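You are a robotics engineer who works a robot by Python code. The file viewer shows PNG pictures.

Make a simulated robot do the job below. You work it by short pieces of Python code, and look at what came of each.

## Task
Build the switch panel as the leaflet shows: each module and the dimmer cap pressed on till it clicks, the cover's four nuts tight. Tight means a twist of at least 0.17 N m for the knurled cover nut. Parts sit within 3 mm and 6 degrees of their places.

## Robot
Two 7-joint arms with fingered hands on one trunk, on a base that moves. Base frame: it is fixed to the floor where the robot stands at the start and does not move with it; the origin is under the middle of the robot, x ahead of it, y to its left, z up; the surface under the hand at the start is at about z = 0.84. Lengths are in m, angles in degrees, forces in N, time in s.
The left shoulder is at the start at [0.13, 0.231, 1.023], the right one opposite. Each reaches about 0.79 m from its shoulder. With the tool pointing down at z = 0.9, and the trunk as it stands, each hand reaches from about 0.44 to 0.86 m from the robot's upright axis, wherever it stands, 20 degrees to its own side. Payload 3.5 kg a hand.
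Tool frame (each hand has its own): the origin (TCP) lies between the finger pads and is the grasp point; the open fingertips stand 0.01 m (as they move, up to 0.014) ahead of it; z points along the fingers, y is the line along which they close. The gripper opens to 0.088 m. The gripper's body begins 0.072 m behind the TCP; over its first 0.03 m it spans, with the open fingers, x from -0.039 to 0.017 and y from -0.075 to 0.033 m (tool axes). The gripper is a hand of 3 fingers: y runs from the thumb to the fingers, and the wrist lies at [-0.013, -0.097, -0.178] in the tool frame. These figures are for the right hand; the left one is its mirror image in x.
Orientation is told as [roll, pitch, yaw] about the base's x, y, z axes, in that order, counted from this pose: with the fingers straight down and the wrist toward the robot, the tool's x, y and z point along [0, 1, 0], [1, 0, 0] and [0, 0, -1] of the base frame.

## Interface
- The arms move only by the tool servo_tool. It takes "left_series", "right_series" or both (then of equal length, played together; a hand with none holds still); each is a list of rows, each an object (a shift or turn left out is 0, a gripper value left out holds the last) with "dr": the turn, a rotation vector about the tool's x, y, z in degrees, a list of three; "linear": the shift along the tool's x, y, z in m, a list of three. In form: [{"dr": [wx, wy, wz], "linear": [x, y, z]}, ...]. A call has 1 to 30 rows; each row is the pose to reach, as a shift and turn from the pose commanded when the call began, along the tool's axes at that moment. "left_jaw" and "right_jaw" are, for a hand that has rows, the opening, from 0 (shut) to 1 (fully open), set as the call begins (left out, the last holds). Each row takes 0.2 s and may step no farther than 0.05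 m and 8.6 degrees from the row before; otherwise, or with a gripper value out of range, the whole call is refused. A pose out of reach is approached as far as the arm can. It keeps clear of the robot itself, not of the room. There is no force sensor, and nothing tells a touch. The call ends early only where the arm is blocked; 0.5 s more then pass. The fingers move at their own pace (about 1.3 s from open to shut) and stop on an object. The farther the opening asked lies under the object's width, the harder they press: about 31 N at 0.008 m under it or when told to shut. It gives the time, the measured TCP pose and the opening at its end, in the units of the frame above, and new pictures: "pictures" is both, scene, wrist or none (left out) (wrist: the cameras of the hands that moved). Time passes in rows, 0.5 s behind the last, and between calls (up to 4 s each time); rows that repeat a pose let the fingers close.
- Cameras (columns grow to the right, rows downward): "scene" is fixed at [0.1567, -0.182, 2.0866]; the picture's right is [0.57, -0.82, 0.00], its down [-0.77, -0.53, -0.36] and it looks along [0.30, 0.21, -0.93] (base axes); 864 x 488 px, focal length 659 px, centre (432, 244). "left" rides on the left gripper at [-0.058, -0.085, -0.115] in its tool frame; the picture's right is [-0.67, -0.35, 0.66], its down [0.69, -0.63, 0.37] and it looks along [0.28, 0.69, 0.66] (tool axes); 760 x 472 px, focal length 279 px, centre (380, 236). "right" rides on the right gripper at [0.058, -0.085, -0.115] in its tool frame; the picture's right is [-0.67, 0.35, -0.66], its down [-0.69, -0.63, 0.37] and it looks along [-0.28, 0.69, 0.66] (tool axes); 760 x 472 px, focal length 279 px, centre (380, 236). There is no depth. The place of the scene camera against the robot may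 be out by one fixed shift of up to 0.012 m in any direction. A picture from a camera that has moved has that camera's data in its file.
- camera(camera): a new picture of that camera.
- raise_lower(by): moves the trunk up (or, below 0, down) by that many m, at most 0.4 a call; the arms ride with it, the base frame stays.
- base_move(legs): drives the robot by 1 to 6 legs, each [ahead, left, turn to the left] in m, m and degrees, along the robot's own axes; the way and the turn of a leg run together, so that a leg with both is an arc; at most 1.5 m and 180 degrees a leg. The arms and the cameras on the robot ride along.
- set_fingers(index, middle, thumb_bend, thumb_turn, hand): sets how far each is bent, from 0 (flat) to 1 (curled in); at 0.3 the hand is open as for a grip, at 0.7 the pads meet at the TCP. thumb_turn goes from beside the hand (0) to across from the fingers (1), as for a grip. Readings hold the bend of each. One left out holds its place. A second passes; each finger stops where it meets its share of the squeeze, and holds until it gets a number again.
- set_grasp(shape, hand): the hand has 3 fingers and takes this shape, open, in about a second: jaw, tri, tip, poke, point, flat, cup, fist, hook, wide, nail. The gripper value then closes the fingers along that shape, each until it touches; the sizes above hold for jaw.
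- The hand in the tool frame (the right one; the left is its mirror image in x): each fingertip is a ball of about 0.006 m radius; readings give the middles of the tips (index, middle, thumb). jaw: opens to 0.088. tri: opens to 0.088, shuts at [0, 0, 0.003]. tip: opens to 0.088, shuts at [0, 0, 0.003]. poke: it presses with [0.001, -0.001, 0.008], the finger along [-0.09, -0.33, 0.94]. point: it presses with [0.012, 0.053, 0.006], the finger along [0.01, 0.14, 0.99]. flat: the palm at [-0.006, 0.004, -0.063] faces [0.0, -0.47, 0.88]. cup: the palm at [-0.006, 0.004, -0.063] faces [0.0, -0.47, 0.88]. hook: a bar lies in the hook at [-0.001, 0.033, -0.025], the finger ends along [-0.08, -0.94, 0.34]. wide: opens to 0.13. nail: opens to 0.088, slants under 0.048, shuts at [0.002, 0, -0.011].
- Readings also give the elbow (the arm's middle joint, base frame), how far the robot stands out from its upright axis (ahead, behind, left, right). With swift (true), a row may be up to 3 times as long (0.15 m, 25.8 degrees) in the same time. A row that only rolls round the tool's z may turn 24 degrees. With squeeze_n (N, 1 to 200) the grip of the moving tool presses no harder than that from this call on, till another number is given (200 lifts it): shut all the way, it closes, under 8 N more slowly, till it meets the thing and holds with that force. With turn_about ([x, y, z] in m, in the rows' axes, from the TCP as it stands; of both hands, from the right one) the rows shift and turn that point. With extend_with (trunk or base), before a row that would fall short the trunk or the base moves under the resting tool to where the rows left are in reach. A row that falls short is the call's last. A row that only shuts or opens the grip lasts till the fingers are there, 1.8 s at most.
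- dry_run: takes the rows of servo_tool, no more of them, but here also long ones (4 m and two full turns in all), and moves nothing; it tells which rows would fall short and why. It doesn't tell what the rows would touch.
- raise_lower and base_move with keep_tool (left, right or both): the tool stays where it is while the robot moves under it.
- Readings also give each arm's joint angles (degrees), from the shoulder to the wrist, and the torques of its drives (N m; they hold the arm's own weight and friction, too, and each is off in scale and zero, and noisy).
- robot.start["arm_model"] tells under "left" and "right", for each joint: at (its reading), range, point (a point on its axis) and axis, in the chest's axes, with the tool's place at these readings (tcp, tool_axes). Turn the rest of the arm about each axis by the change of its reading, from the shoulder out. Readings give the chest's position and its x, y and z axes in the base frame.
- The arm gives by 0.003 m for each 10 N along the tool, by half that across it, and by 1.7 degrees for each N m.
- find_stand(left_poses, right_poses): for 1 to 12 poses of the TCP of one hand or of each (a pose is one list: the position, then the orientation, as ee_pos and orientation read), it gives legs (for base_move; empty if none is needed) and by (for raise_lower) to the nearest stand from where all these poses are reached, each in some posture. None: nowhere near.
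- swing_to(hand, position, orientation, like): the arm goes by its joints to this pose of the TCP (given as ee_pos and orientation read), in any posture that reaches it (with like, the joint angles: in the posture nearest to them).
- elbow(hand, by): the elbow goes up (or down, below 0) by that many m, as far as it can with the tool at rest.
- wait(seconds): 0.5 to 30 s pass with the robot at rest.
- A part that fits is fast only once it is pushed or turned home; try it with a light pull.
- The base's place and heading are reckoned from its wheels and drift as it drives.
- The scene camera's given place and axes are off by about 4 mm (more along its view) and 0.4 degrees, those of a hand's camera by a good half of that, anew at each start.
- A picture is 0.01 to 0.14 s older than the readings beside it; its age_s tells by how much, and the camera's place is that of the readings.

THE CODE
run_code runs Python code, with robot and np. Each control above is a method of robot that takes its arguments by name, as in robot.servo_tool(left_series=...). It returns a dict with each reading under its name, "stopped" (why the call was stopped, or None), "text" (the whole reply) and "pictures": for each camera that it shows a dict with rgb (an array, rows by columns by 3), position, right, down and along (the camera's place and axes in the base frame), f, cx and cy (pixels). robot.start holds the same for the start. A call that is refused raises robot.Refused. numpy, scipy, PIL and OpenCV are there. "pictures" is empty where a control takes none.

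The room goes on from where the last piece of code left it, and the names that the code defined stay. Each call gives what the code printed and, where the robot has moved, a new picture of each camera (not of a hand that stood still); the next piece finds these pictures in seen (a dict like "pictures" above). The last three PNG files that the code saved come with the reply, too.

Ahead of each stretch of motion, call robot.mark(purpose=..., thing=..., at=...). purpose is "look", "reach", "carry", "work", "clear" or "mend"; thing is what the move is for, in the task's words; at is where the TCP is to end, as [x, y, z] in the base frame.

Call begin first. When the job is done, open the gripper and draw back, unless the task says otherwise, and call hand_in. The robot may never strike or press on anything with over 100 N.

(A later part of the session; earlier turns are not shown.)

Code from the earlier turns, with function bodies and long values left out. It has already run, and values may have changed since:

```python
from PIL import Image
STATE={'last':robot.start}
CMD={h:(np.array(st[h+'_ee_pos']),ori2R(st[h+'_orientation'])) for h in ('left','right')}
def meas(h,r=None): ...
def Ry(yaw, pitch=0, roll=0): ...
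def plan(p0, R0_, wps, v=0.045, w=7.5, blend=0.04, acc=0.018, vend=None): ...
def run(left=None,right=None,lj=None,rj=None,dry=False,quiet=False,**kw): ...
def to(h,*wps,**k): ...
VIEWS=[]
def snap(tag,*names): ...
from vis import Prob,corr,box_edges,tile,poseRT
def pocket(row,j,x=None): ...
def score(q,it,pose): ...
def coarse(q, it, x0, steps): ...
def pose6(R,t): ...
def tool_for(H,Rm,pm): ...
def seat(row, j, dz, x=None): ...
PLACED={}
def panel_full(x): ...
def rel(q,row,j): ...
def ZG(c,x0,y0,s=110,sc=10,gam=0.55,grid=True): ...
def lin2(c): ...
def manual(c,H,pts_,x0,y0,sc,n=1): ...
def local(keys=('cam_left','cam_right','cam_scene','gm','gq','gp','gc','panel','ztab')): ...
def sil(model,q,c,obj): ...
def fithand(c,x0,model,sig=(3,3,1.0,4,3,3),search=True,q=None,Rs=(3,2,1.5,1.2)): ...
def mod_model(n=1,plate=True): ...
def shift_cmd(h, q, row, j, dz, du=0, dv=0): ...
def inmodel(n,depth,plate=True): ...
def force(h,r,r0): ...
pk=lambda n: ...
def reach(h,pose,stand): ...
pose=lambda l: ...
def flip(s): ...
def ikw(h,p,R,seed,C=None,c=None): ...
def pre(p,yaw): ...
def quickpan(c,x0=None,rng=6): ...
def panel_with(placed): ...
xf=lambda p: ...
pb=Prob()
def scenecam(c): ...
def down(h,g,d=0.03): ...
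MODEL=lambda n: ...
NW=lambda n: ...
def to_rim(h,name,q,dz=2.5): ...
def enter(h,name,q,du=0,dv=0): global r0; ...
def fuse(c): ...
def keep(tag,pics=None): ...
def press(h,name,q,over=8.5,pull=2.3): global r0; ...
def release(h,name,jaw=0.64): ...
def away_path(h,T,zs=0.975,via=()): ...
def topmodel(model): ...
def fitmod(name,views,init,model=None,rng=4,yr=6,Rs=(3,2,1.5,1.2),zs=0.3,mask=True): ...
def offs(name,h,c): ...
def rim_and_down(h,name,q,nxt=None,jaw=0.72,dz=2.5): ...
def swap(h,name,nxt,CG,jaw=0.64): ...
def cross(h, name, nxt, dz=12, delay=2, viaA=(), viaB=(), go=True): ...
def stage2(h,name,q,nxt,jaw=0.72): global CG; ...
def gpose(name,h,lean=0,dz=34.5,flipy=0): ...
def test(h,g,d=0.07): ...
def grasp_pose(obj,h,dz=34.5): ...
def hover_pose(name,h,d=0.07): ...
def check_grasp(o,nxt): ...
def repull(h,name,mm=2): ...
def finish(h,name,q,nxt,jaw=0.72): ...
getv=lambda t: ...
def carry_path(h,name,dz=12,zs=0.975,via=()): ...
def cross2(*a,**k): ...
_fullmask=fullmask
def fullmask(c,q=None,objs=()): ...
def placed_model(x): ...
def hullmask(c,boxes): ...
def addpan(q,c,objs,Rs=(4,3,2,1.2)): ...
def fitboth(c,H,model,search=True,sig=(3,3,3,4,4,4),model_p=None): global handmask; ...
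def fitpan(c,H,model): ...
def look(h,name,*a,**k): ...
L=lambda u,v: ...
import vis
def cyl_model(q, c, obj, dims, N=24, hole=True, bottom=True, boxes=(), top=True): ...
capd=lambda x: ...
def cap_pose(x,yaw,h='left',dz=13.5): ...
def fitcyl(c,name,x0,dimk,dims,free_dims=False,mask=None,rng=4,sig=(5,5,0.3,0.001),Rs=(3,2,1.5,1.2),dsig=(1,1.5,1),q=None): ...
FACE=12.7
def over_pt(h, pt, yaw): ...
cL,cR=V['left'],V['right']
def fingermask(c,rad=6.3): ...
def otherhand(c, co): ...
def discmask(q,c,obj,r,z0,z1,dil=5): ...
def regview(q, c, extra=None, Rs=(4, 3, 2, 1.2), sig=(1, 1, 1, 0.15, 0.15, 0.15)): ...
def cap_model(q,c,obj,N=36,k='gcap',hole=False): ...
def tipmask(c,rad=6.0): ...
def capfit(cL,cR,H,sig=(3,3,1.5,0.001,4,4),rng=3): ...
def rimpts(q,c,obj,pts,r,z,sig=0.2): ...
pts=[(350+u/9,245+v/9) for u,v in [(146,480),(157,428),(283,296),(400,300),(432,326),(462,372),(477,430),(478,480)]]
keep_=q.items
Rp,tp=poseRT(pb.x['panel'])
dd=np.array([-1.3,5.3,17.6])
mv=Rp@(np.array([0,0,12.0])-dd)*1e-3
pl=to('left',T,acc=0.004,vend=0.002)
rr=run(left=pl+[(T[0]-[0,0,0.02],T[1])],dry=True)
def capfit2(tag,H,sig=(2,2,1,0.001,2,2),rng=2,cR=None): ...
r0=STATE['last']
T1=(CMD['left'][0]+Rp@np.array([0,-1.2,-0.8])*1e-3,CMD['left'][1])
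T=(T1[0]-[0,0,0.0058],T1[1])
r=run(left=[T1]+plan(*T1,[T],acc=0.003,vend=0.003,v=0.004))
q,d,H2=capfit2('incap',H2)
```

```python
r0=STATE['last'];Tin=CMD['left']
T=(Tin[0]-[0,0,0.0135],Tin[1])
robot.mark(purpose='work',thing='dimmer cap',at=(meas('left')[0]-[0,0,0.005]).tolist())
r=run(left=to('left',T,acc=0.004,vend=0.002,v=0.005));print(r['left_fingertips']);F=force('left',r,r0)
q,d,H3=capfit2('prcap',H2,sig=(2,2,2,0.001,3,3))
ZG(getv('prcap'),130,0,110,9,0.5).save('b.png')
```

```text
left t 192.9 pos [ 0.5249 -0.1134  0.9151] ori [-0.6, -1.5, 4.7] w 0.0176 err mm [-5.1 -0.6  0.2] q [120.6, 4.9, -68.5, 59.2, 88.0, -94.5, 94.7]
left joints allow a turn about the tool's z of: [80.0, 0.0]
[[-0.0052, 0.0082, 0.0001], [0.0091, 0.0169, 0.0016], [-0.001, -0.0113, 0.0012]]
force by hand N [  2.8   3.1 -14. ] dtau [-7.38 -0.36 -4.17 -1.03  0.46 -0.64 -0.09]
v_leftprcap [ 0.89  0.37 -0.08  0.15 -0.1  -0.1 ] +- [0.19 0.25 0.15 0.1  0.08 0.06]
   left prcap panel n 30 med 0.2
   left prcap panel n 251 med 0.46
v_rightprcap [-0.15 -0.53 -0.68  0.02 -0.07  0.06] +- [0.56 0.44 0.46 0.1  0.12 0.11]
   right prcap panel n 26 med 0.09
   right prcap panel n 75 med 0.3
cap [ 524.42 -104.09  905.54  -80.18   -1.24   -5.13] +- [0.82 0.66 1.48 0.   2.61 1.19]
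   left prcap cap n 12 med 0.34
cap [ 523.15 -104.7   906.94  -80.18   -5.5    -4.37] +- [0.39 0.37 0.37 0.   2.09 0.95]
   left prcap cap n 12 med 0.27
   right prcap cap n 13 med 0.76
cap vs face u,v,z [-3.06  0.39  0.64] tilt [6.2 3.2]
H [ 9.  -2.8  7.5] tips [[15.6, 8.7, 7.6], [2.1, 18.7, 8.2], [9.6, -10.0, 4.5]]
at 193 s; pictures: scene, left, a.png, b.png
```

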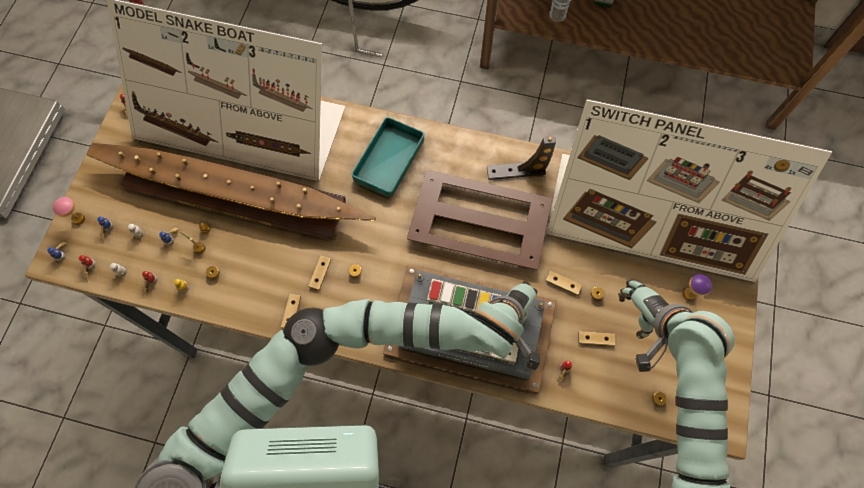

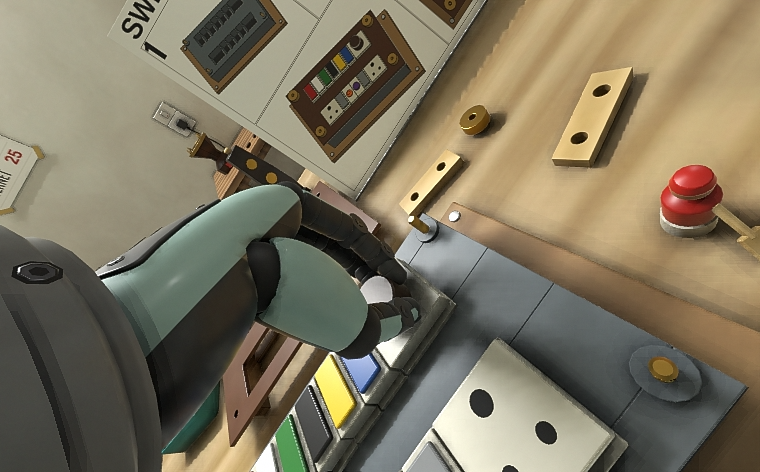

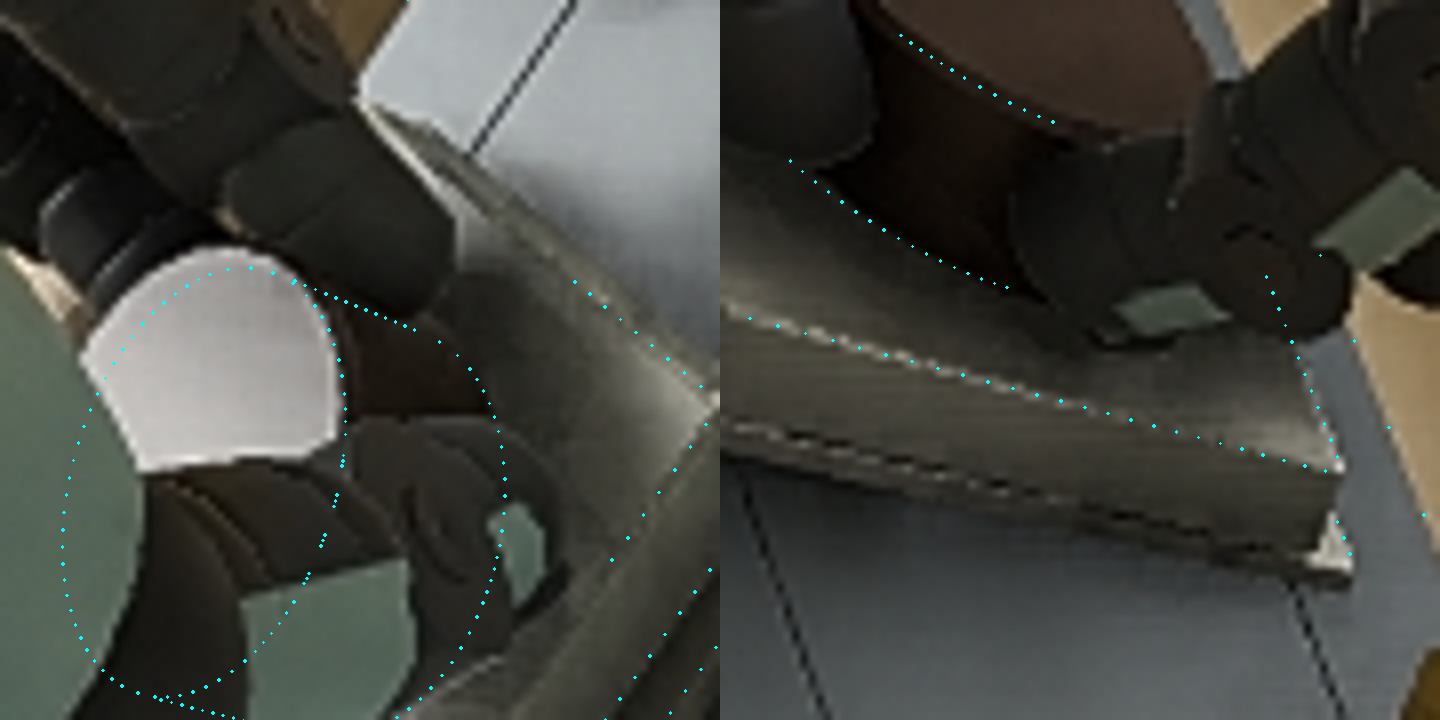

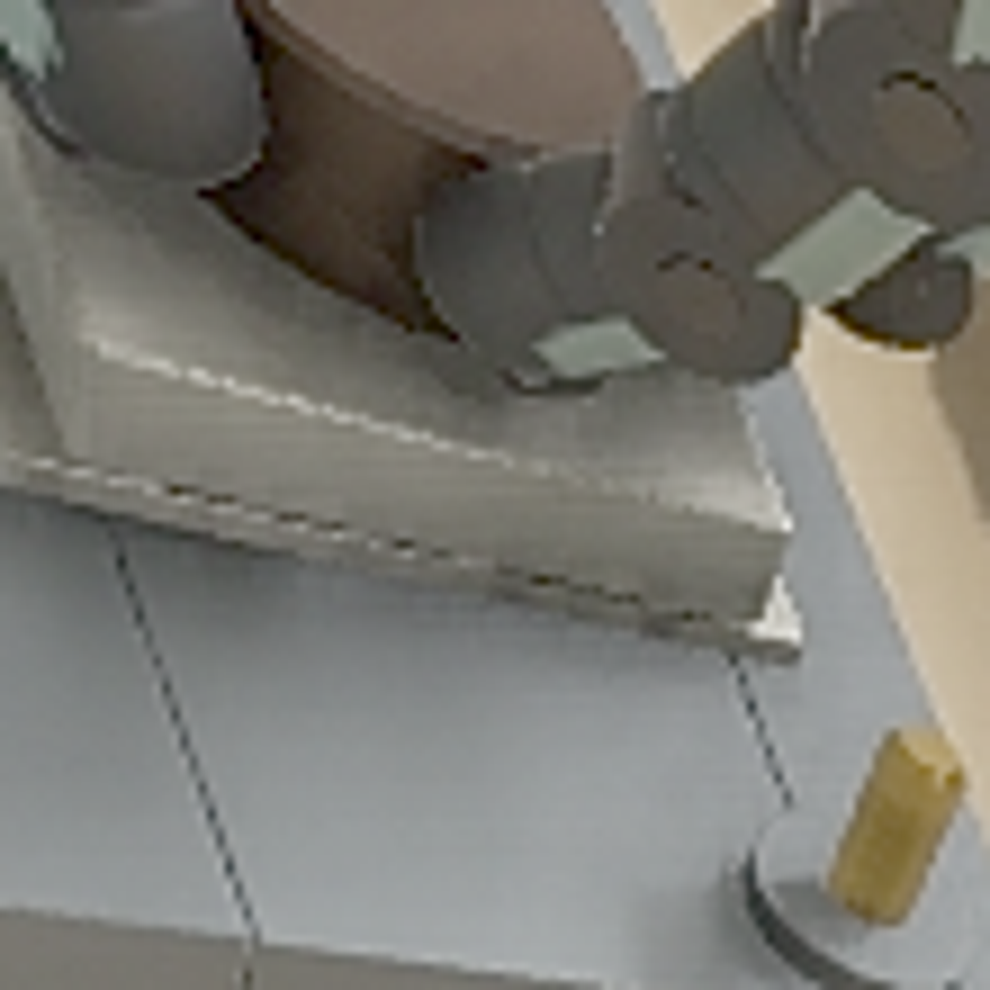

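```python
def capz(cR,cL=None,z0=0.5):
    q=local();q.x['gcap']=pb.x['gcap'];Rp,tp=poseRT(q.x['panel'])
    q.var('cap',pose6(Rp,tp+Rp@(pocket(1,6)+[0,0,FACE+z0])*1e-3),[.15,.15,3,.001,.3,.3])
    oh=otherhand(cR,cL) if cL is not None else np.zeros((472,760),bool)
    regview(q,cR,discmask(q,cR,'cap',17,0,18)|oh);q.items=[]
    q.add(cR,'cap',cap_model(q,cR,'cap',N=48),mask=oh);coarse(q,q.items[0],q.x['cap'],[(np.eye(6)[2],np.arange(-1,6,.5))]);q.fit(['cap'],(2,1.5));q.report(['cap'])
    print('cap bottom over face',q.x['cap'][2]-pb.x['panel'][2]-FACE);return q
vv=[v for v in VIEWS if v['tag']=='prcap'];qa=capz(vv[1],vv[0])
T=(CMD['left'][0]+[0,0,0.0100],CMD['left'][1])
r=run(left=to('left',T,acc=0.004,vend=0.002,v=0.005));print(r['left_fingertips']);F=force('left',r,r0)
V=snap('pucap','left','right');qb=capz(V['right'],V['left'])
tile([qa.draw(vv[1],(130,0,230,100),7),qb.draw(V['right'],(130,0,230,100),7)]).save('a.png')
```

```text
v_rightprcap [-0.19 -0.55 -0.68  0.03 -0.06  0.06] +- [0.56 0.44 0.45 0.1  0.12 0.11]
   right prcap panel n 26 med 0.09
   right prcap panel n 80 med 0.32
cap [ 526.15 -103.97  907.48   21.     -0.01   -0.  ] +- [0.15 0.15 0.19 0.   0.29 0.29]
   right prcap cap n 14 med 0.1
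cap bottom over face 1.1821044489607182
left t 194.2 pos [ 0.5324 -0.1151  0.921 ] ori [-0.7, -1.2, 4.6] w 0.0115 err mm [ 2.4 -2.3 -3.9] q [121.3, 4.8, -67.8, 58.4, 88.7, -95.0, 94.2]
left joints allow a turn about the tool's z of: [80.0, 0.0]
[[-0.0033, 0.0054, -0.0001], [0.0088, 0.0123, 0.0027], [-0.0047, 0.0037, -0.004]]
force by hand N [-7.3  5.8 -2.1] dtau [-1.85  1.13 -1.51  0.64  0.71 -1.02 -0.18]
v_rightpucap [ 0.27  0.32 -0.14  0.02  0.05 -0.01] +- [0.6  0.52 0.52 0.12 0.13 0.13]
   right pucap panel n 10 med 0.71
   right pucap panel n 67 med 0.12
cap [ 526.14 -103.97  905.4    21.      0.02   -0.02] +- [0.13 0.15 0.3  0.   0.3  0.3 ]
   right pucap cap n 17 med 0.4
cap bottom over face -0.9040502700303925
at 194 s; pictures: scene, left, a.png
```

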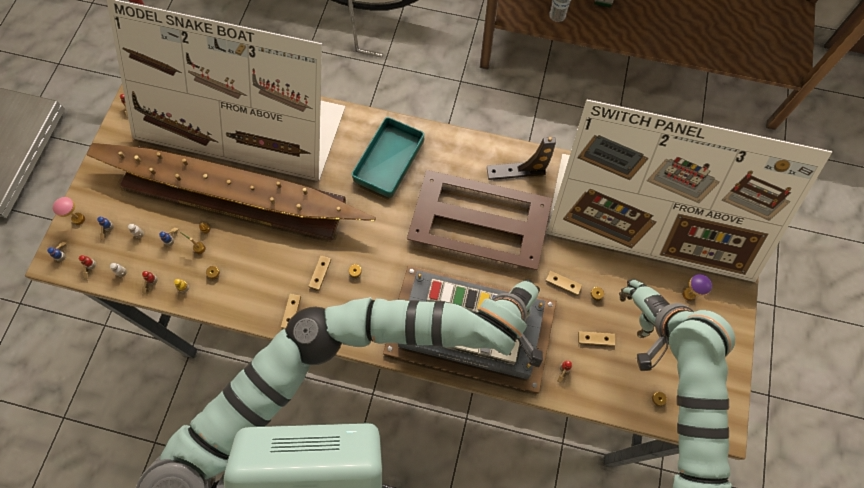

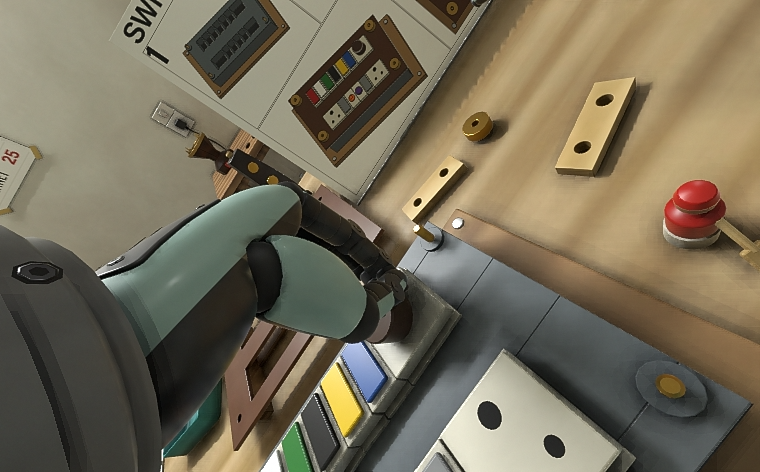

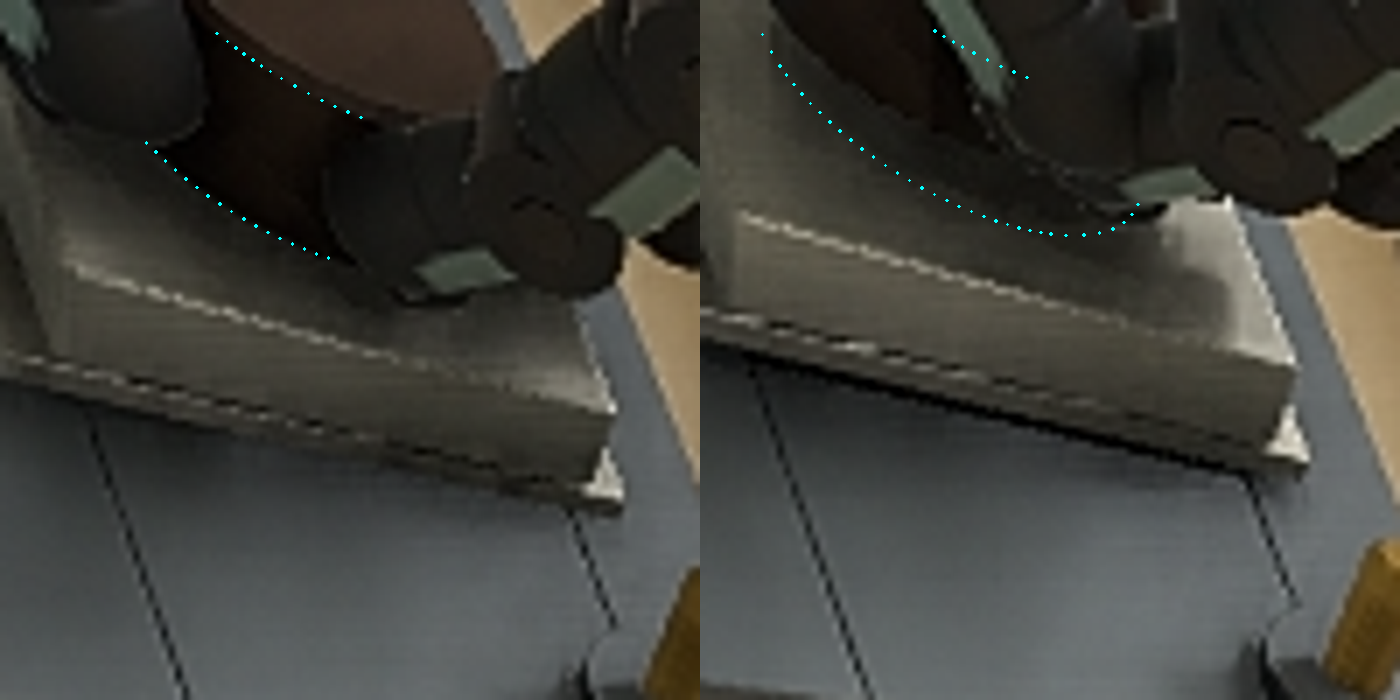

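```python
tile([ZG(vv[1],100,0,150,6,0.55),ZG(V['right'],100,0,150,6,0.55),ZG(vv[0],350,220,150,6,0.55),ZG(V['left'],350,220,150,6,0.55)]).save('a.png')
print(V['right']['position']-vv[1]['position'],V['right']['along']-vv[1]['along'])
print(STATE['last']['text'])
```

```text
[ 0.0014 -0.0015 -0.0016] [ 0.0005 -0.001  -0.0001]
t: 194.2
left_ee_pos: [0.5324, -0.1151, 0.921]
left_orientation: [-0.7, -1.2, 4.6]
left_width: 0.0115
left_shape: jaw
left_bend: [0.72, 0.66, 0.67, 1.0]
left_fingertips: [[-0.0033, 0.0054, -0.0001], [0.0088, 0.0123, 0.0027], [-0.0047, 0.0037, -0.004]]
left_joint angles: [121.3, 4.8, -67.8, 58.4, 88.7, -95.0, 94.2]
left_joint torques: [16.75, 7.35, 5.59, 0.57, 0.4, -1.06, -0.15]
left_elbow: [0.2549, 0.122, 1.0647]
right_ee_pos: [0.6307, -0.2855, 0.9433]
right_orientation: [0.0, -0.1, 52.1]
right_width: 0.0578
right_shape: jaw
right_bend: [0.45, 0.45, 0.43, 0.99]
right_fingertips: [[0.0053, 0.0338, 0.0027], [-0.0086, 0.0345, 0.0031], [-0.0003, -0.0352, 0.0026]]
right_joint angles: [77.6, 91.4, -41.8, 82.0, 131.2, -81.6, 3.4]
right_joint torques: [11.5, 6.1, 4.17, -0.4, 0.2, 0.31, 0.09]
right_elbow: [0.3269, -0.498, 1.0546]
left joints allow a turn about the tool's z of: [80.0, 0.0]
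trunk travel left (down, up): [-0.101, 0.354]
robot x, y, heading: [-0.0878, -0.1056, 20.4]
stands out: [0.669, 0.261, 0.307, 0.576]
chest position: [-0.0171, -0.0853, 1.0116]
chest axes: [[0.8859, 0.33, -0.3259], [-0.3477, 0.9376, 0.0042], [0.3069, 0.1096, 0.9454]]
at 194 s; pictures: a.png
```

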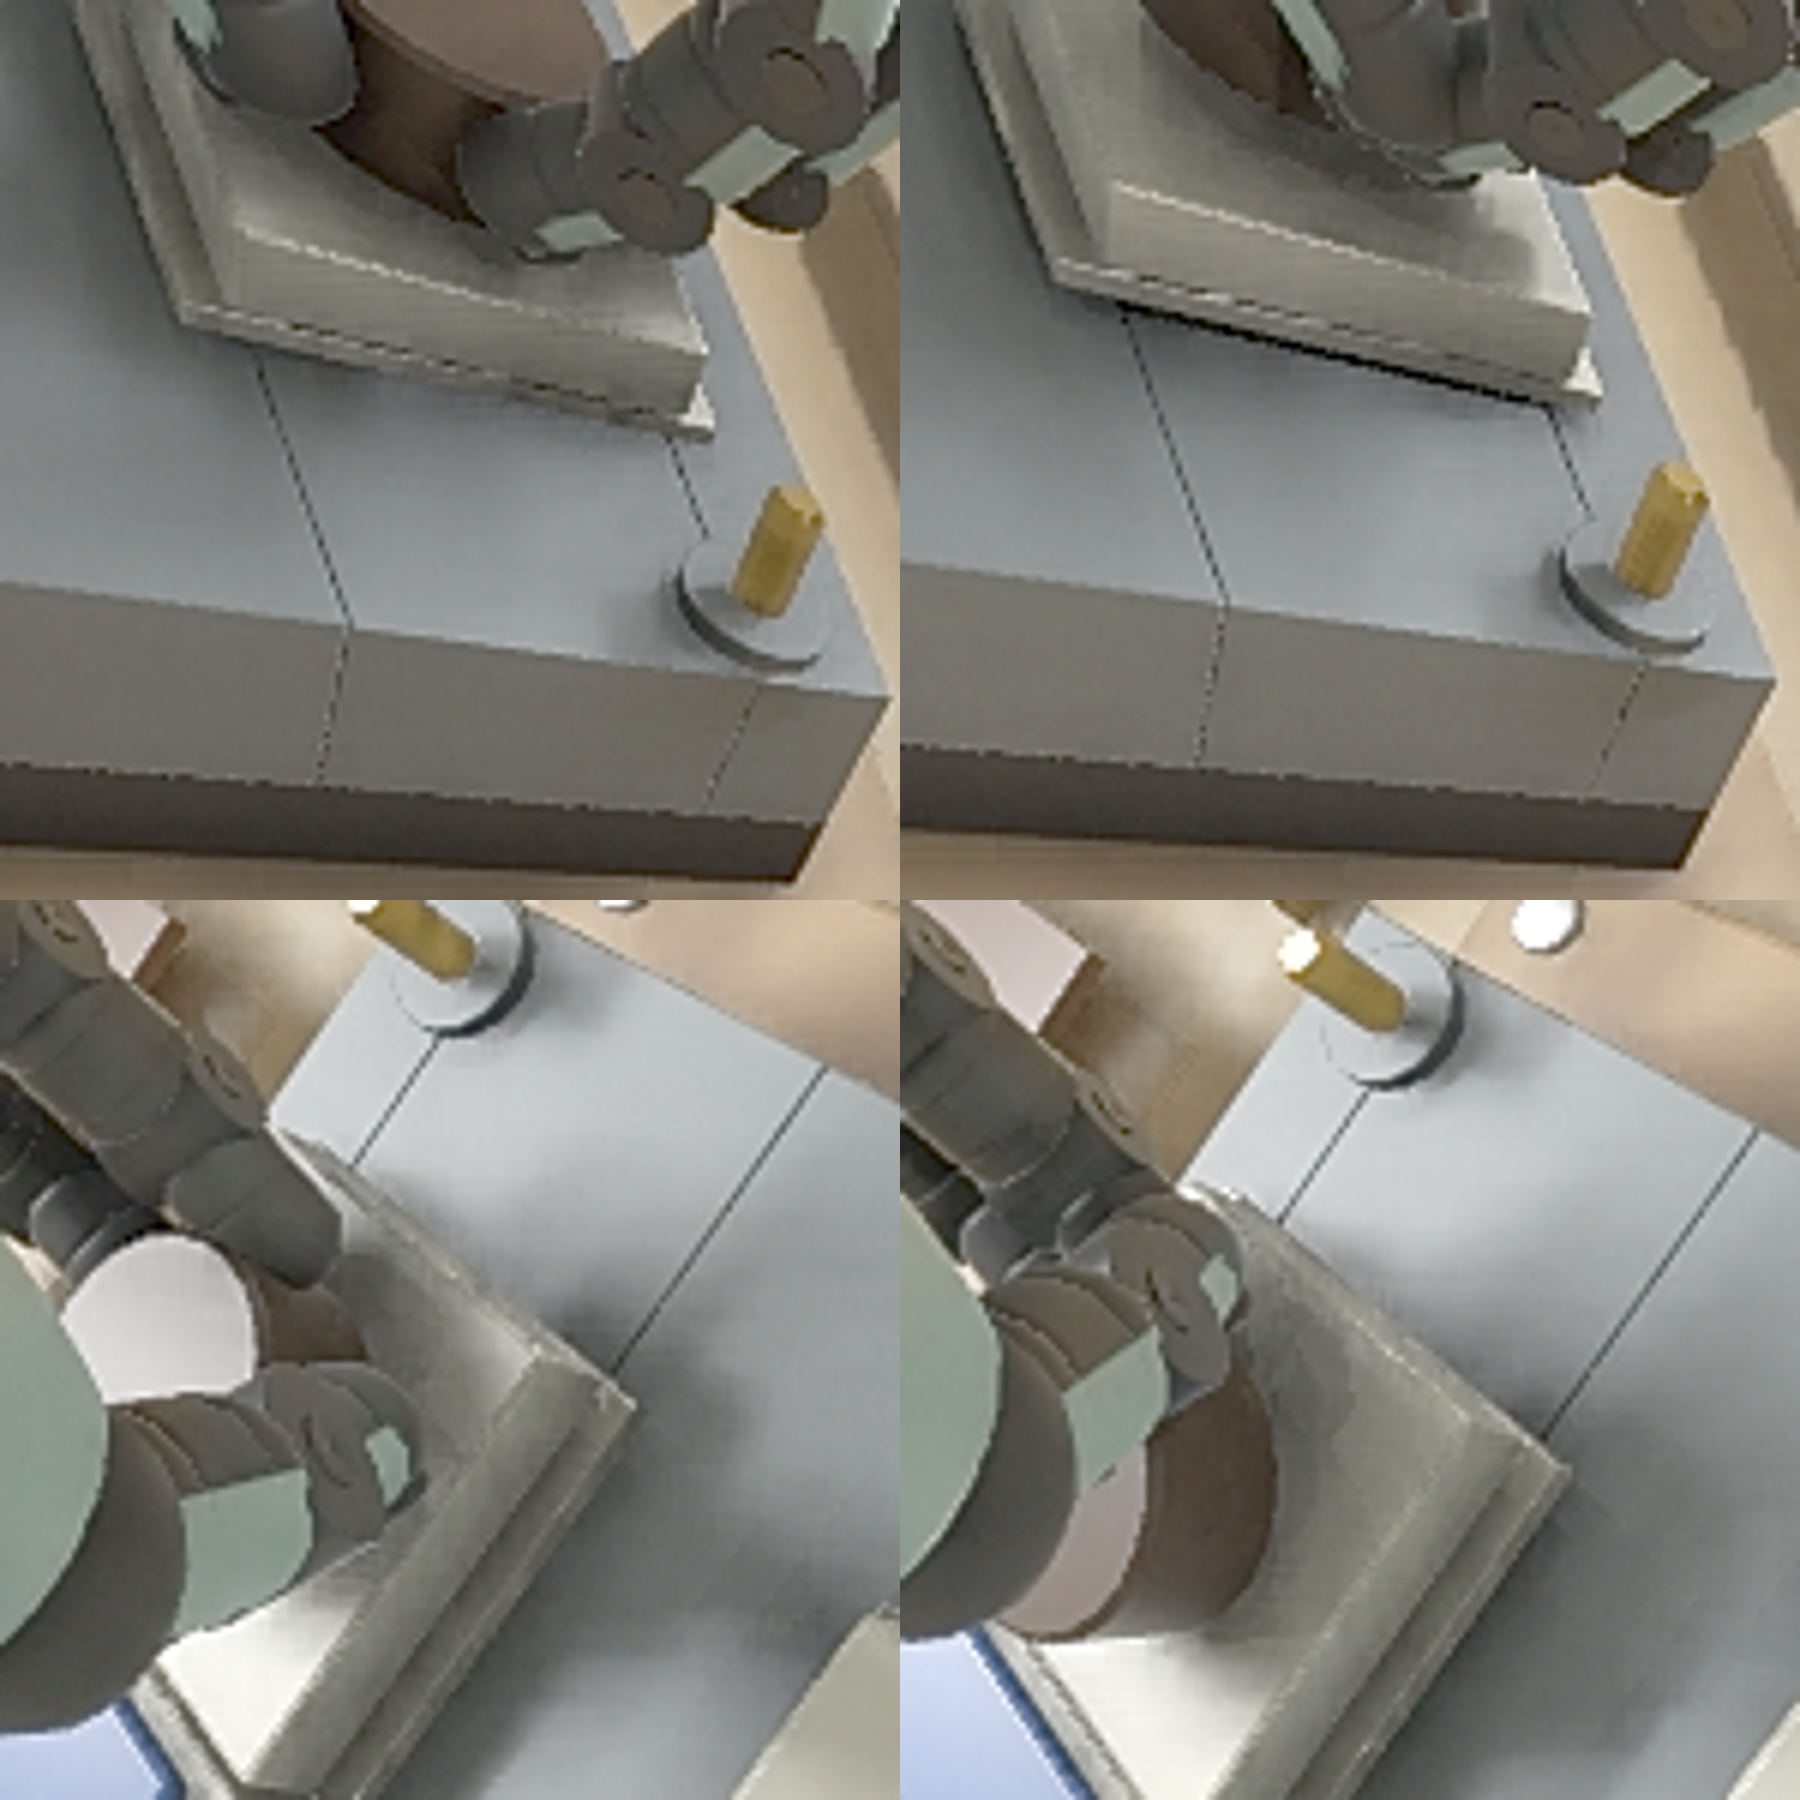

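```python
Rp,tp=poseRT(pb.x['panel']);capax=tp+Rp@(pocket(1,6)+[0,0,FACE])*1e-3
off=np.array([-0.0025,0.0006,-0.0052])  # measured minus commanded, unloaded
Rg=Ry(5,0,0);goal=capax+[0,0,0.0010+0.0135]-Rg[:,0]*0.0005
T=(goal-off,Rg);print(T[0],CMD['left'][0])
robot.mark(purpose='mend',thing='dimmer cap',at=goal.tolist())
r=run(left=[CMD['left']]*2+to('left',T,acc=0.004,vend=0.003),lj=0.5);print(r['left_fingertips'])
V=snap('opcap','left','right');qb=capz(V['right'],V['left'])
cL=V['left'];q=local();q.x['gcap']=pb.x['gcap'];q.var('cap',pose6(Rp,capax+[0,0,0.001]),[.3,.3,3,.001,1,1]);regview(q,cL,discmask(q,cL,'cap',17,0,16));k_=q.items;q.items=[]
q.add(cL,'cap',cap_model(q,cL,'cap'),mask=tipmask(cL));q.fit(['cap'],(3,2,1.5));q.report(['cap']);q.items+=k_
tile([qb.draw(V['right'],(100,0,250,150),5),q.draw(cL,(350,220,500,370),5)]).save('a.png')
```

```text
[ 0.5287 -0.1051  0.926 ] [ 0.53   -0.1128  0.9249]
left t 196.3 pos [ 0.5271 -0.1037  0.922 ] ori [0.5, 0.1, 4.8] w 0.0445 err mm [-1.6  1.4 -4. ] q [121.3, 5.5, -67.6, 58.3, 90.6, -97.0, 93.4]
left joints allow a turn about the tool's z of: [70.0, 0.0]
[[-0.0051, 0.028, 0.0025], [0.0089, 0.0286, 0.0034], [0.001, -0.0283, 0.0015]]
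v_rightopcap [ 0.08 -1.57 -0.56  0.11  0.04  0.09] +- [0.53 0.44 0.44 0.11 0.11 0.11]
   right opcap panel n 24 med 0.18
   right opcap panel n 61 med 0.28
cap [ 525.52 -103.94  910.09   21.     -0.13   -0.32] +- [0.07 0.15 0.16 0.   0.29 0.27]
   right opcap cap n 38 med 0.21
cap bottom over face 3.7946662405006926
v_leftopcap [ 0.74  0.76  0.13  0.17 -0.05 -0.02] +- [0.21 0.27 0.17 0.1  0.09 0.06]
   left opcap panel n 29 med 0.31
   left opcap panel n 279 med 0.5
cap [ 525.85 -103.48  909.1    21.     -1.06   -0.8 ] +- [0.18 0.15 0.24 0.   0.47 0.47]
   left opcap cap n 54 med 0.11
at 196 s; pictures: scene, left, a.png
```

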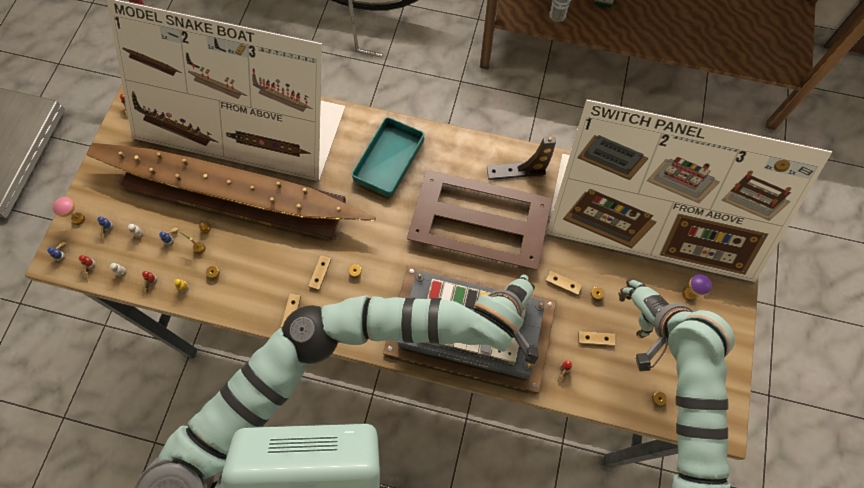

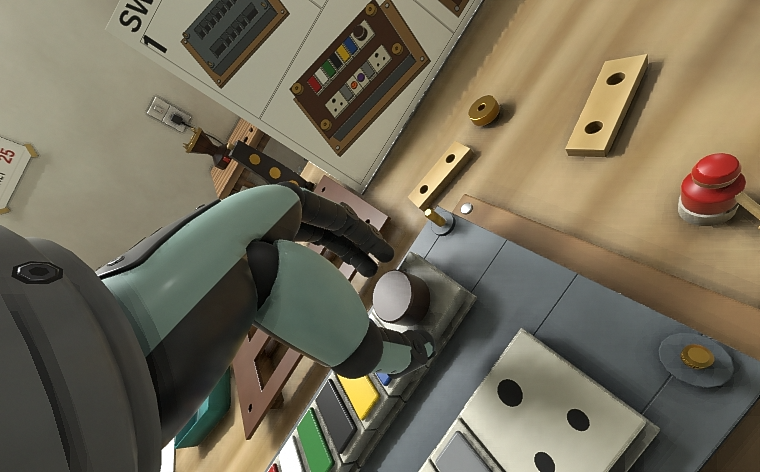

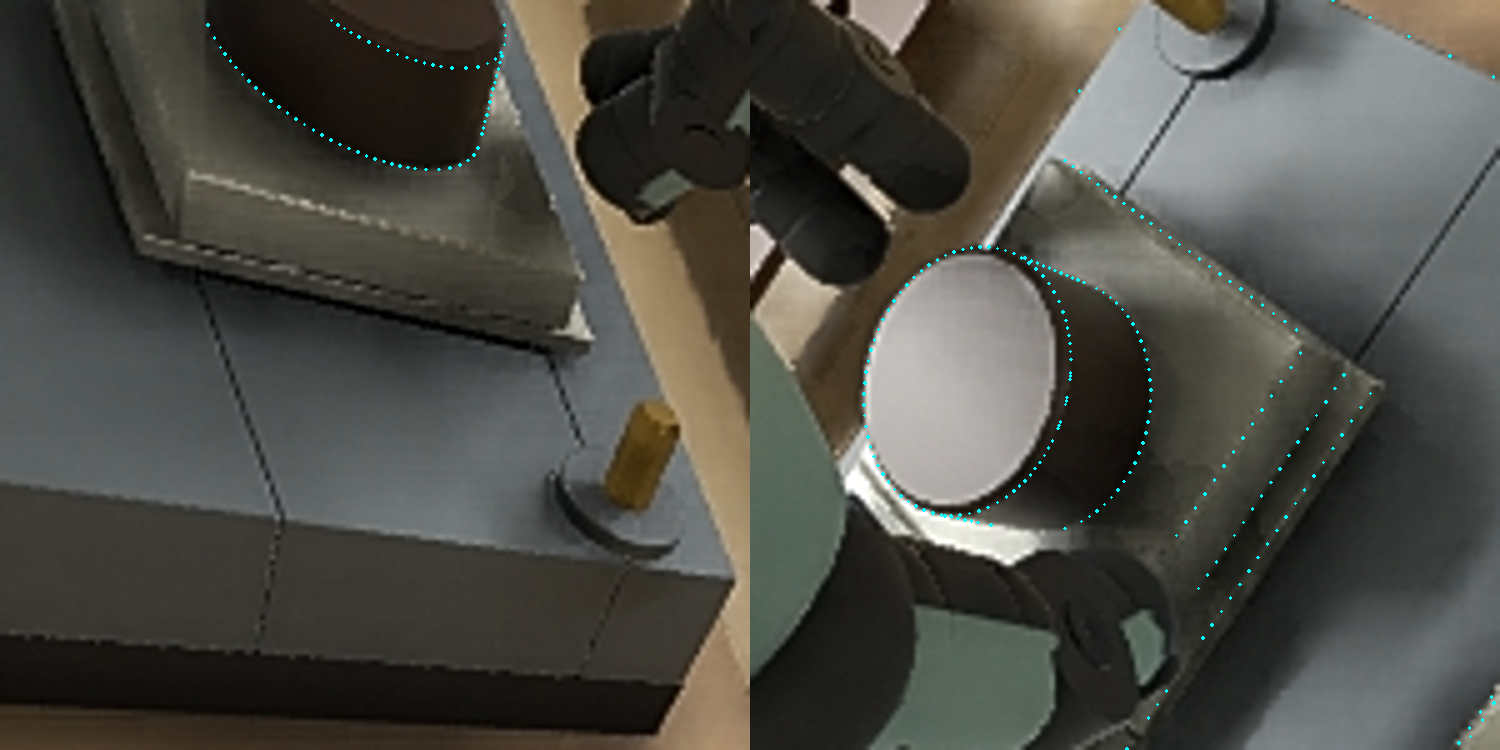

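```python
def dimmer_state(V,z0=(1,1),show=None):
    q=local();q.x['gcap']=pb.x['gcap'];Rp,tp=poseRT(q.x['panel'])
    q.var('dim',pose6(Rp,tp+Rp@(pocket(1,6)+[0,0,-23.1+z0[0]])*1e-3),[.5,.5,3,1,2,2])
    q.var('cap',pose6(Rp,tp+Rp@(pocket(1,6)+[0,0,FACE+z0[0]+z0[1]])*1e-3),[.5,.5,3,.001,1.5,1.5])
    sv=PLACED.pop((1,6));its=[]
    try:
        for h,c in V.items():
            o=[v for k,v in V.items() if k!=h];oh=otherhand(c,o[0]) if o else np.zeros((472,760),bool)
            ex=hullmask(c,[tuple((a+b[0],a+b[1]) for a,b in zip(pocket(1,6),((-26,26),(-25,24),(0,16))))])
            dm=discmask(q,c,'cap',14.5,0,15)
            regview(q,c,dm|oh|ex);its+=q.items;q.items=[]
            q.add(c,'dim',inmodel(2,23,False),mask=dm|oh|_fullmask(c)|hullmask(c,panel_with({(1,5):1})(pb.x)[1]));q.add(c,'cap',cap_model(q,c,'cap'),mask=oh|(tipmask(c) if h=='left' else oh));its+=q.items;q.items=[]
    finally: PLACED[(1,6)]=sv
    q.items=[i for i in its if i['obj']!='panel'];q.fit(['dim','cap'],(2.5,2,1.3));q.report(['dim','cap'])
    zd=q.x['dim'][2]+23.1-pb.x['panel'][2];zc=q.x['cap'][2]-q.x['dim'][2]-35.8
    print('dimmer over its seat %.2f  cap over face %.2f'%(zd,zc));q.items=its
    tile([q.around(c,'cap',130,780,0) if 0 else q.draw(c,(100,0,240,140) if h=='right' else (350,220,490,360),5.5) for h,c in V.items()]).save('a.png');return q
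Vop=V;q=dimmer_state(V,(2,1))
```

```text
v_leftopcap [ 0.73  0.68  0.06  0.14 -0.08 -0.04] +- [0.22 0.27 0.19 0.1  0.09 0.07]
   left opcap panel n 29 med 0.27
   left opcap panel n 221 med 0.49
v_rightopcap [ 0.14 -1.58 -0.56  0.12  0.03  0.07] +- [0.55 0.47 0.48 0.11 0.12 0.11]
   right opcap panel n 23 med 0.2
   right opcap panel n 20 med 0.13
dim [ 525.44 -103.44  872.79   21.59    0.95   -0.79] +- [0.2  0.15 0.17 0.17 0.37 0.26]
cap [ 525.45 -103.71  909.68   21.     -0.97   -0.38] +- [0.09 0.1  0.11 0.   0.47 0.44]
   left opcap dim n 97 med 0.3
   left opcap cap n 53 med 0.13
   right opcap dim n 109 med 0.18
   right opcap cap n 29 med 0.12
dimmer over its seat 2.29  cap over face 1.09
at 196 s; pictures: a.png
```

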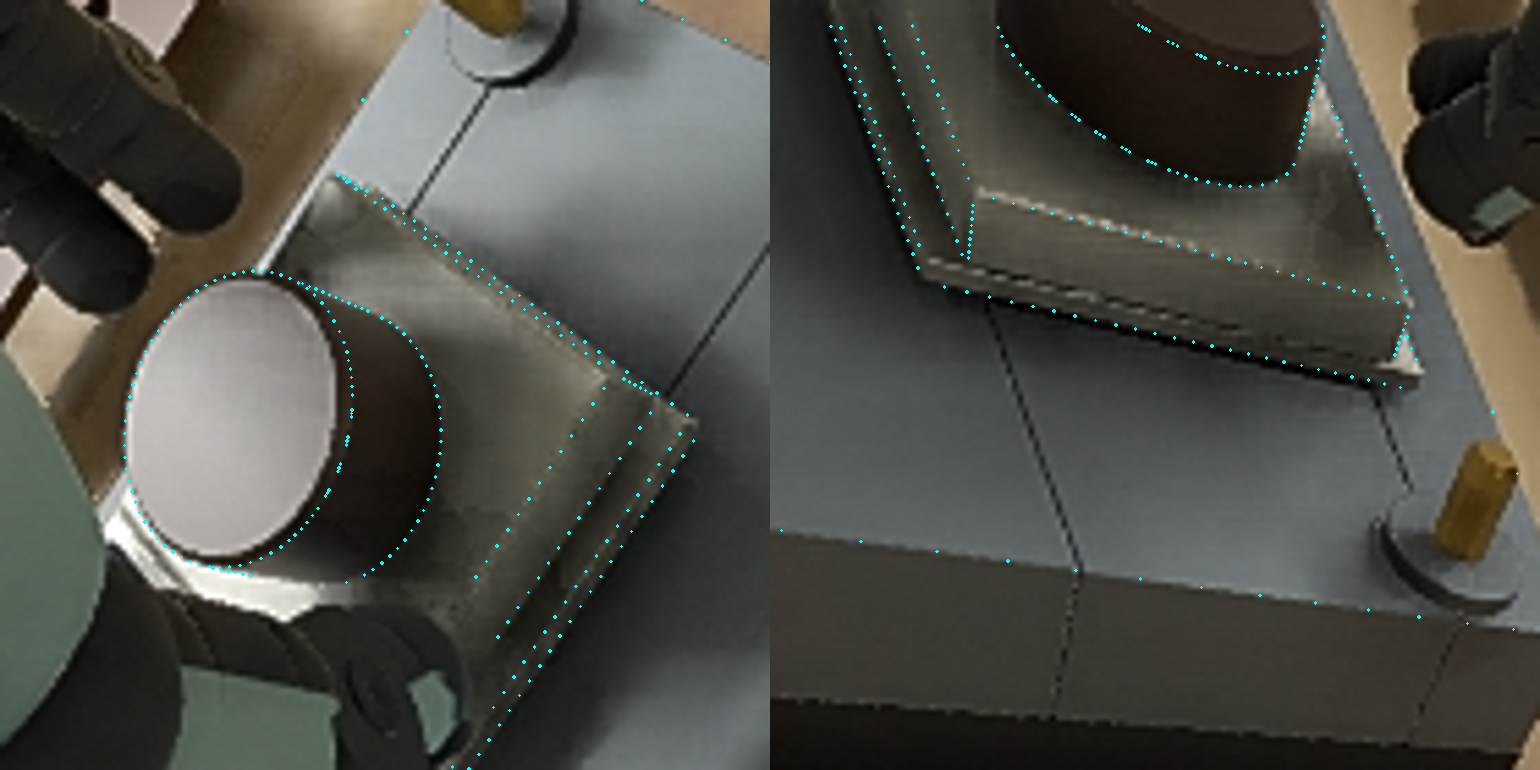

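```python
pm=meas('left')[0];off=pm-CMD['left'][0]
top=capax+[0,0,0.0011+0.0143];ctr=top-Rg[:,0]*0.001
Tup=(ctr+[0,0,0.009+0.0023+0.005]-off,Rg)
robot.mark(purpose='mend',thing='dimmer module and cap',at=(ctr+[0,0,0.009]).tolist())
r=run(left=to('left',Tup,acc=0.008,vend=0.006))
r=run(left=[Tup],lj=0,squeeze_n=25);print(r['left_fingertips']);r0=r
off=meas('left')[0]-CMD['left'][0];print(off)
T=(ctr+[0,0,0.009-0.011]-off,Rg)
robot.mark(purpose='work',thing='dimmer module and cap',at=(ctr+[0,0,0.009]).tolist())
r=run(left=to('left',T,acc=0.004,vend=0.002,v=0.005));print(r['left_fingertips']);F=force('left',r,r0)
V=snap('topcap','left','right');q=dimmer_state(V,(0,1))
```

```text
left t 197.3 pos [ 0.5261 -0.1053  0.9393] ori [0.5, 0.1, 4.8] w 0.0445 err mm [-1.7  1.  -2.7] q [122.9, 5.4, -66.4, 57.1, 92.1, -98.4, 92.9]
left joints allow a turn about the tool's z of: [70.0, 0.0]
left t 199.8 pos [ 0.526  -0.1053  0.939 ] ori [0.5, 0.1, 4.8] w 0.0001 err mm [-1.8  1.  -3. ] q [122.9, 5.4, -66.4, 57.1, 92.1, -98.4, 92.9]
left joints allow a turn about the tool's z of: [70.0, 0.0]
[[-0.0054, 0.0032, 0.0036], [0.0085, 0.0023, 0.0038], [-0.0003, -0.0073, 0.0027]]
[-0.0018  0.001  -0.003 ]
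left t 201.6 pos [ 0.5255 -0.1057  0.9295] ori [0.1, -0.2, 4.9] w 0.0001 err mm [-2.6  0.3  6.8] q [121.6, 5.2, -66.8, 57.4, 90.6, -97.1, 93.0]
left joints allow a turn about the tool's z of: [70.0, 0.0]
[[-0.0048, -0.0022, 0.0027], [0.0081, 0.0005, 0.0014], [0.0009, 0.0006, -0.0007]]
force by hand N [  0.4   1.5 -33.9] dtau [-16.17  -6.47  -9.57   0.69   2.21  -0.71  -0.3 ]
v_lefttopcap [ 0.31  0.61  1.08  0.06  0.07 -0.09] +- [0.24 0.29 0.2  0.1  0.09 0.07]
   left topcap panel n 32 med 0.2
   left topcap panel n 235 med 0.49
v_righttopcap [ 0.09 -0.6  -0.41 -0.   -0.07  0.11] +- [0.58 0.48 0.51 0.1  0.12 0.11]
   right topcap panel n 23 med 0.17
   right topcap panel n 21 med 0.17
dim [ 525.59 -102.66  871.28   21.57    2.05   -0.72] +- [0.16 0.15 0.16 0.15 0.29 0.23]
cap [ 525.84 -104.26  907.62   21.     -0.13   -0.23] +- [0.08 0.11 0.12 0.   0.46 0.53]
   left topcap dim n 132 med 0.39
   left topcap cap n 48 med 0.28
   right topcap dim n 97 med 0.18
   right topcap cap n 32 med 0.13
dimmer over its seat 0.78  cap over face 0.54
at 202 s; pictures: scene, left, a.png
```

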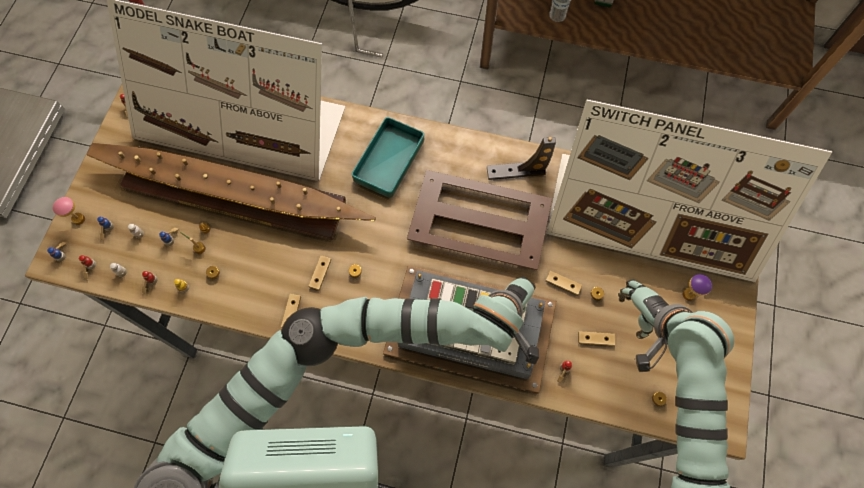

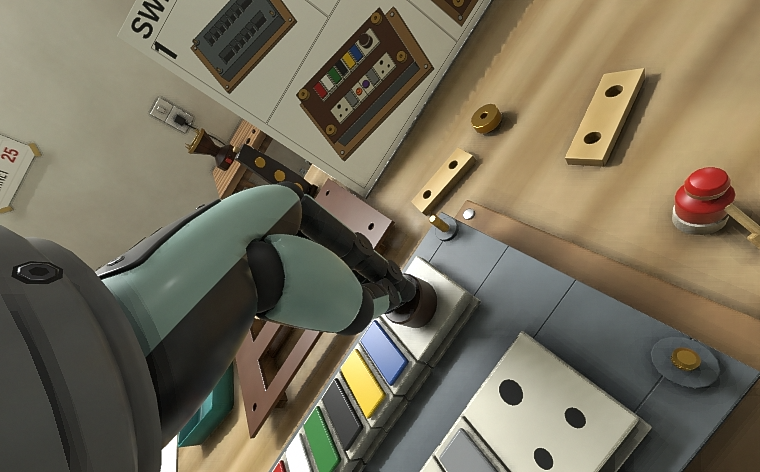

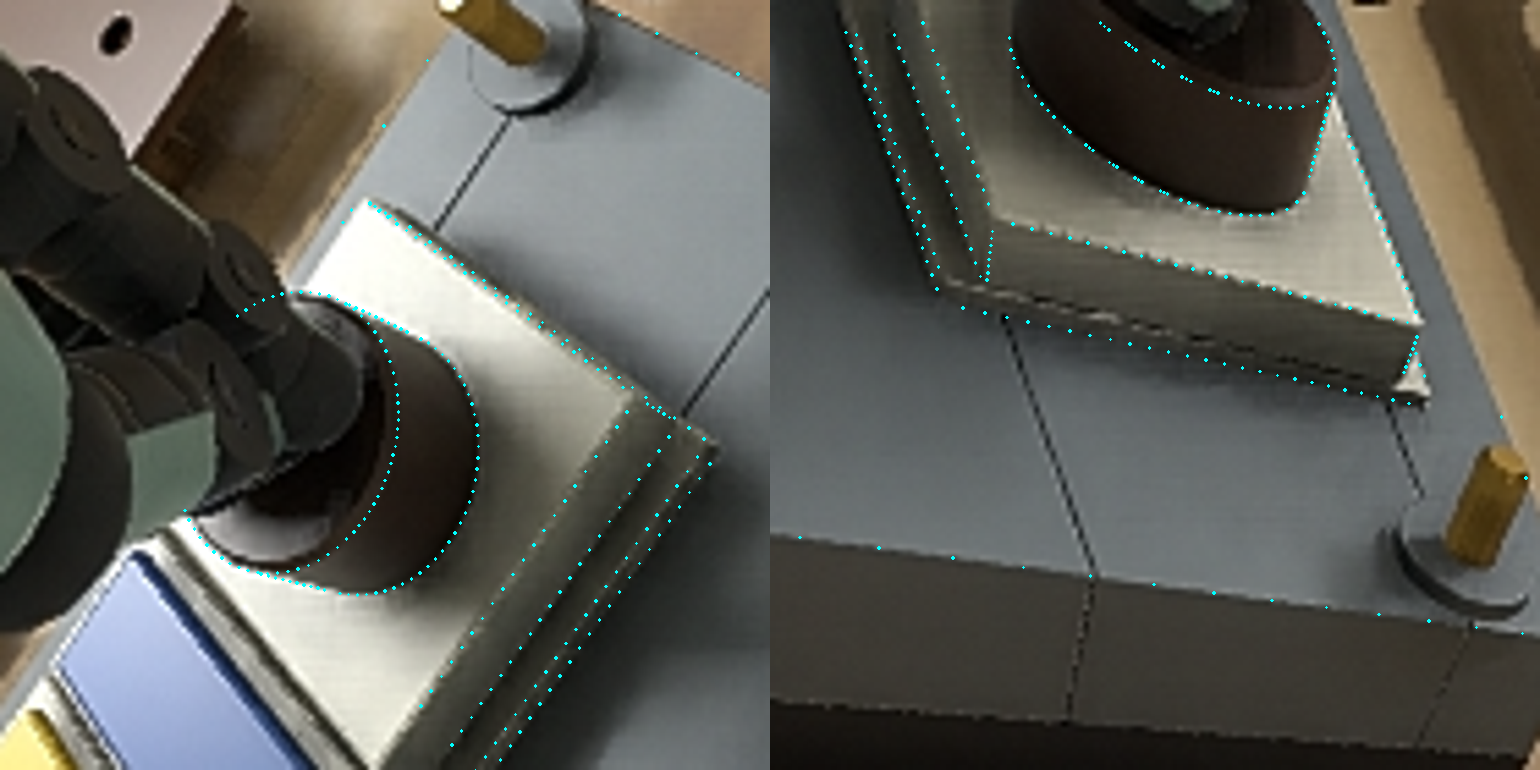

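```python
robot.mark(purpose='work',thing='dimmer cap',at=(capax+[0,0,0.0145]).tolist())
Tu=(ctr+[0,0,0.009+0.004]-off,Rg)
r=run(left=to('left',Tu,acc=0.008,vend=0.006))
V=snap('freecap','left','right');q=dimmer_state(V,(0,1));a=Image.open('a.png').copy();a.save('b.png')
off=meas('left')[0]-CMD['left'][0];print(off)
goal=capax+[0,0,0.0012+0.0125]-Rg[:,0]*0.0005
r=run(left=[Tu]*3+to('left',(goal-off,Rg),acc=0.006,vend=0.004),lj=0.46);print(r['left_fingertips'])
V=snap('arcap','left','right');q=dimmer_state(V,(0,1))
cL=V['left'];Rm,tm=poseRT(q.x['cap']);ccL=q.cam(cL);Rd=vis.camM(ccL)@vis.camM(pb.cam(cL)).T;p,Rt=cL['tcp'];print('cap in tool',(Rd@Rt).T@(tm-(ccL['position']+Rd@(p-pb.cam(cL)['position'])))*1e3)
```

```text
left t 202.9 pos [ 0.5266 -0.1056  0.9351] ori [0.1, 0.1, 4.7] w 0.0001 err mm [-1.5  0.4 -2.6] q [122.3, 5.3, -66.3, 57.2, 91.6, -98.1, 93.0]
left joints allow a turn about the tool's z of: [70.0, 0.0]
v_leftfreecap [ 0.27  1.52  0.34  0.14  0.13 -0.09] +- [0.24 0.28 0.19 0.1  0.09 0.06]
   left freecap panel n 32 med 0.27
   left freecap panel n 246 med 0.46
v_rightfreecap [ 0.28 -0.76 -0.38  0.04 -0.04  0.09] +- [0.58 0.48 0.51 0.1  0.12 0.11]
   right freecap panel n 23 med 0.1
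   right freecap panel n 20 med 0.21
dim [ 525.51 -102.51  871.38   21.54    2.28   -0.65] +- [0.16 0.16 0.15 0.14 0.29 0.23]
cap [ 525.87 -104.13  907.66   21.      0.13   -0.03] +- [0.08 0.1  0.11 0.   0.44 0.5 ]
   left freecap dim n 133 med 0.31
   left freecap cap n 50 med 0.21
   right freecap dim n 98 med 0.17
   right freecap cap n 33 med 0.1
dimmer over its seat 0.88  cap over face 0.48
[-0.0015  0.0004 -0.0026]
left t 205.5 pos [ 0.5257 -0.1043  0.9186] ori [0.1, 0.1, 4.7] w 0.0398 err mm [-2.   0.6 -4. ] q [120.6, 5.5, -67.2, 58.8, 90.1, -97.2, 93.8]
left joints allow a turn about the tool's z of: [80.0, 0.0]
[[-0.0054, 0.0259, 0.0032], [0.0092, 0.0262, 0.0031], [0.0008, -0.0272, 0.0016]]
v_leftarcap [ 1.26  0.4  -0.07  0.15 -0.19 -0.07] +- [0.21 0.27 0.18 0.1  0.08 0.07]
   left arcap panel n 28 med 0.28
   left arcap panel n 237 med 0.44
v_rightarcap [ 0.01 -0.89 -0.28  0.03  0.02  0.06] +- [0.56 0.47 0.48 0.11 0.12 0.11]
   right arcap panel n 23 med 0.19
   right arcap panel n 20 med 0.17
dim [ 525.95 -103.77  871.31   20.89    1.37   -0.68] +- [0.21 0.19 0.24 0.19 0.42 0.29]
cap [ 525.65 -104.64  907.73   21.     -0.51    1.32] +- [0.11 0.11 0.11 0.   0.51 0.55]
   left arcap dim n 81 med 0.24
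   left arcap cap n 55 med 0.28
   right arcap dim n 109 med 0.27
   right arcap cap n 34 med 0.18
dimmer over its seat 0.81  cap over face 0.62
cap in tool [ 0.0355 -0.0642 10.4158]
at 205 s; pictures: scene, left, b.png, a.png
```

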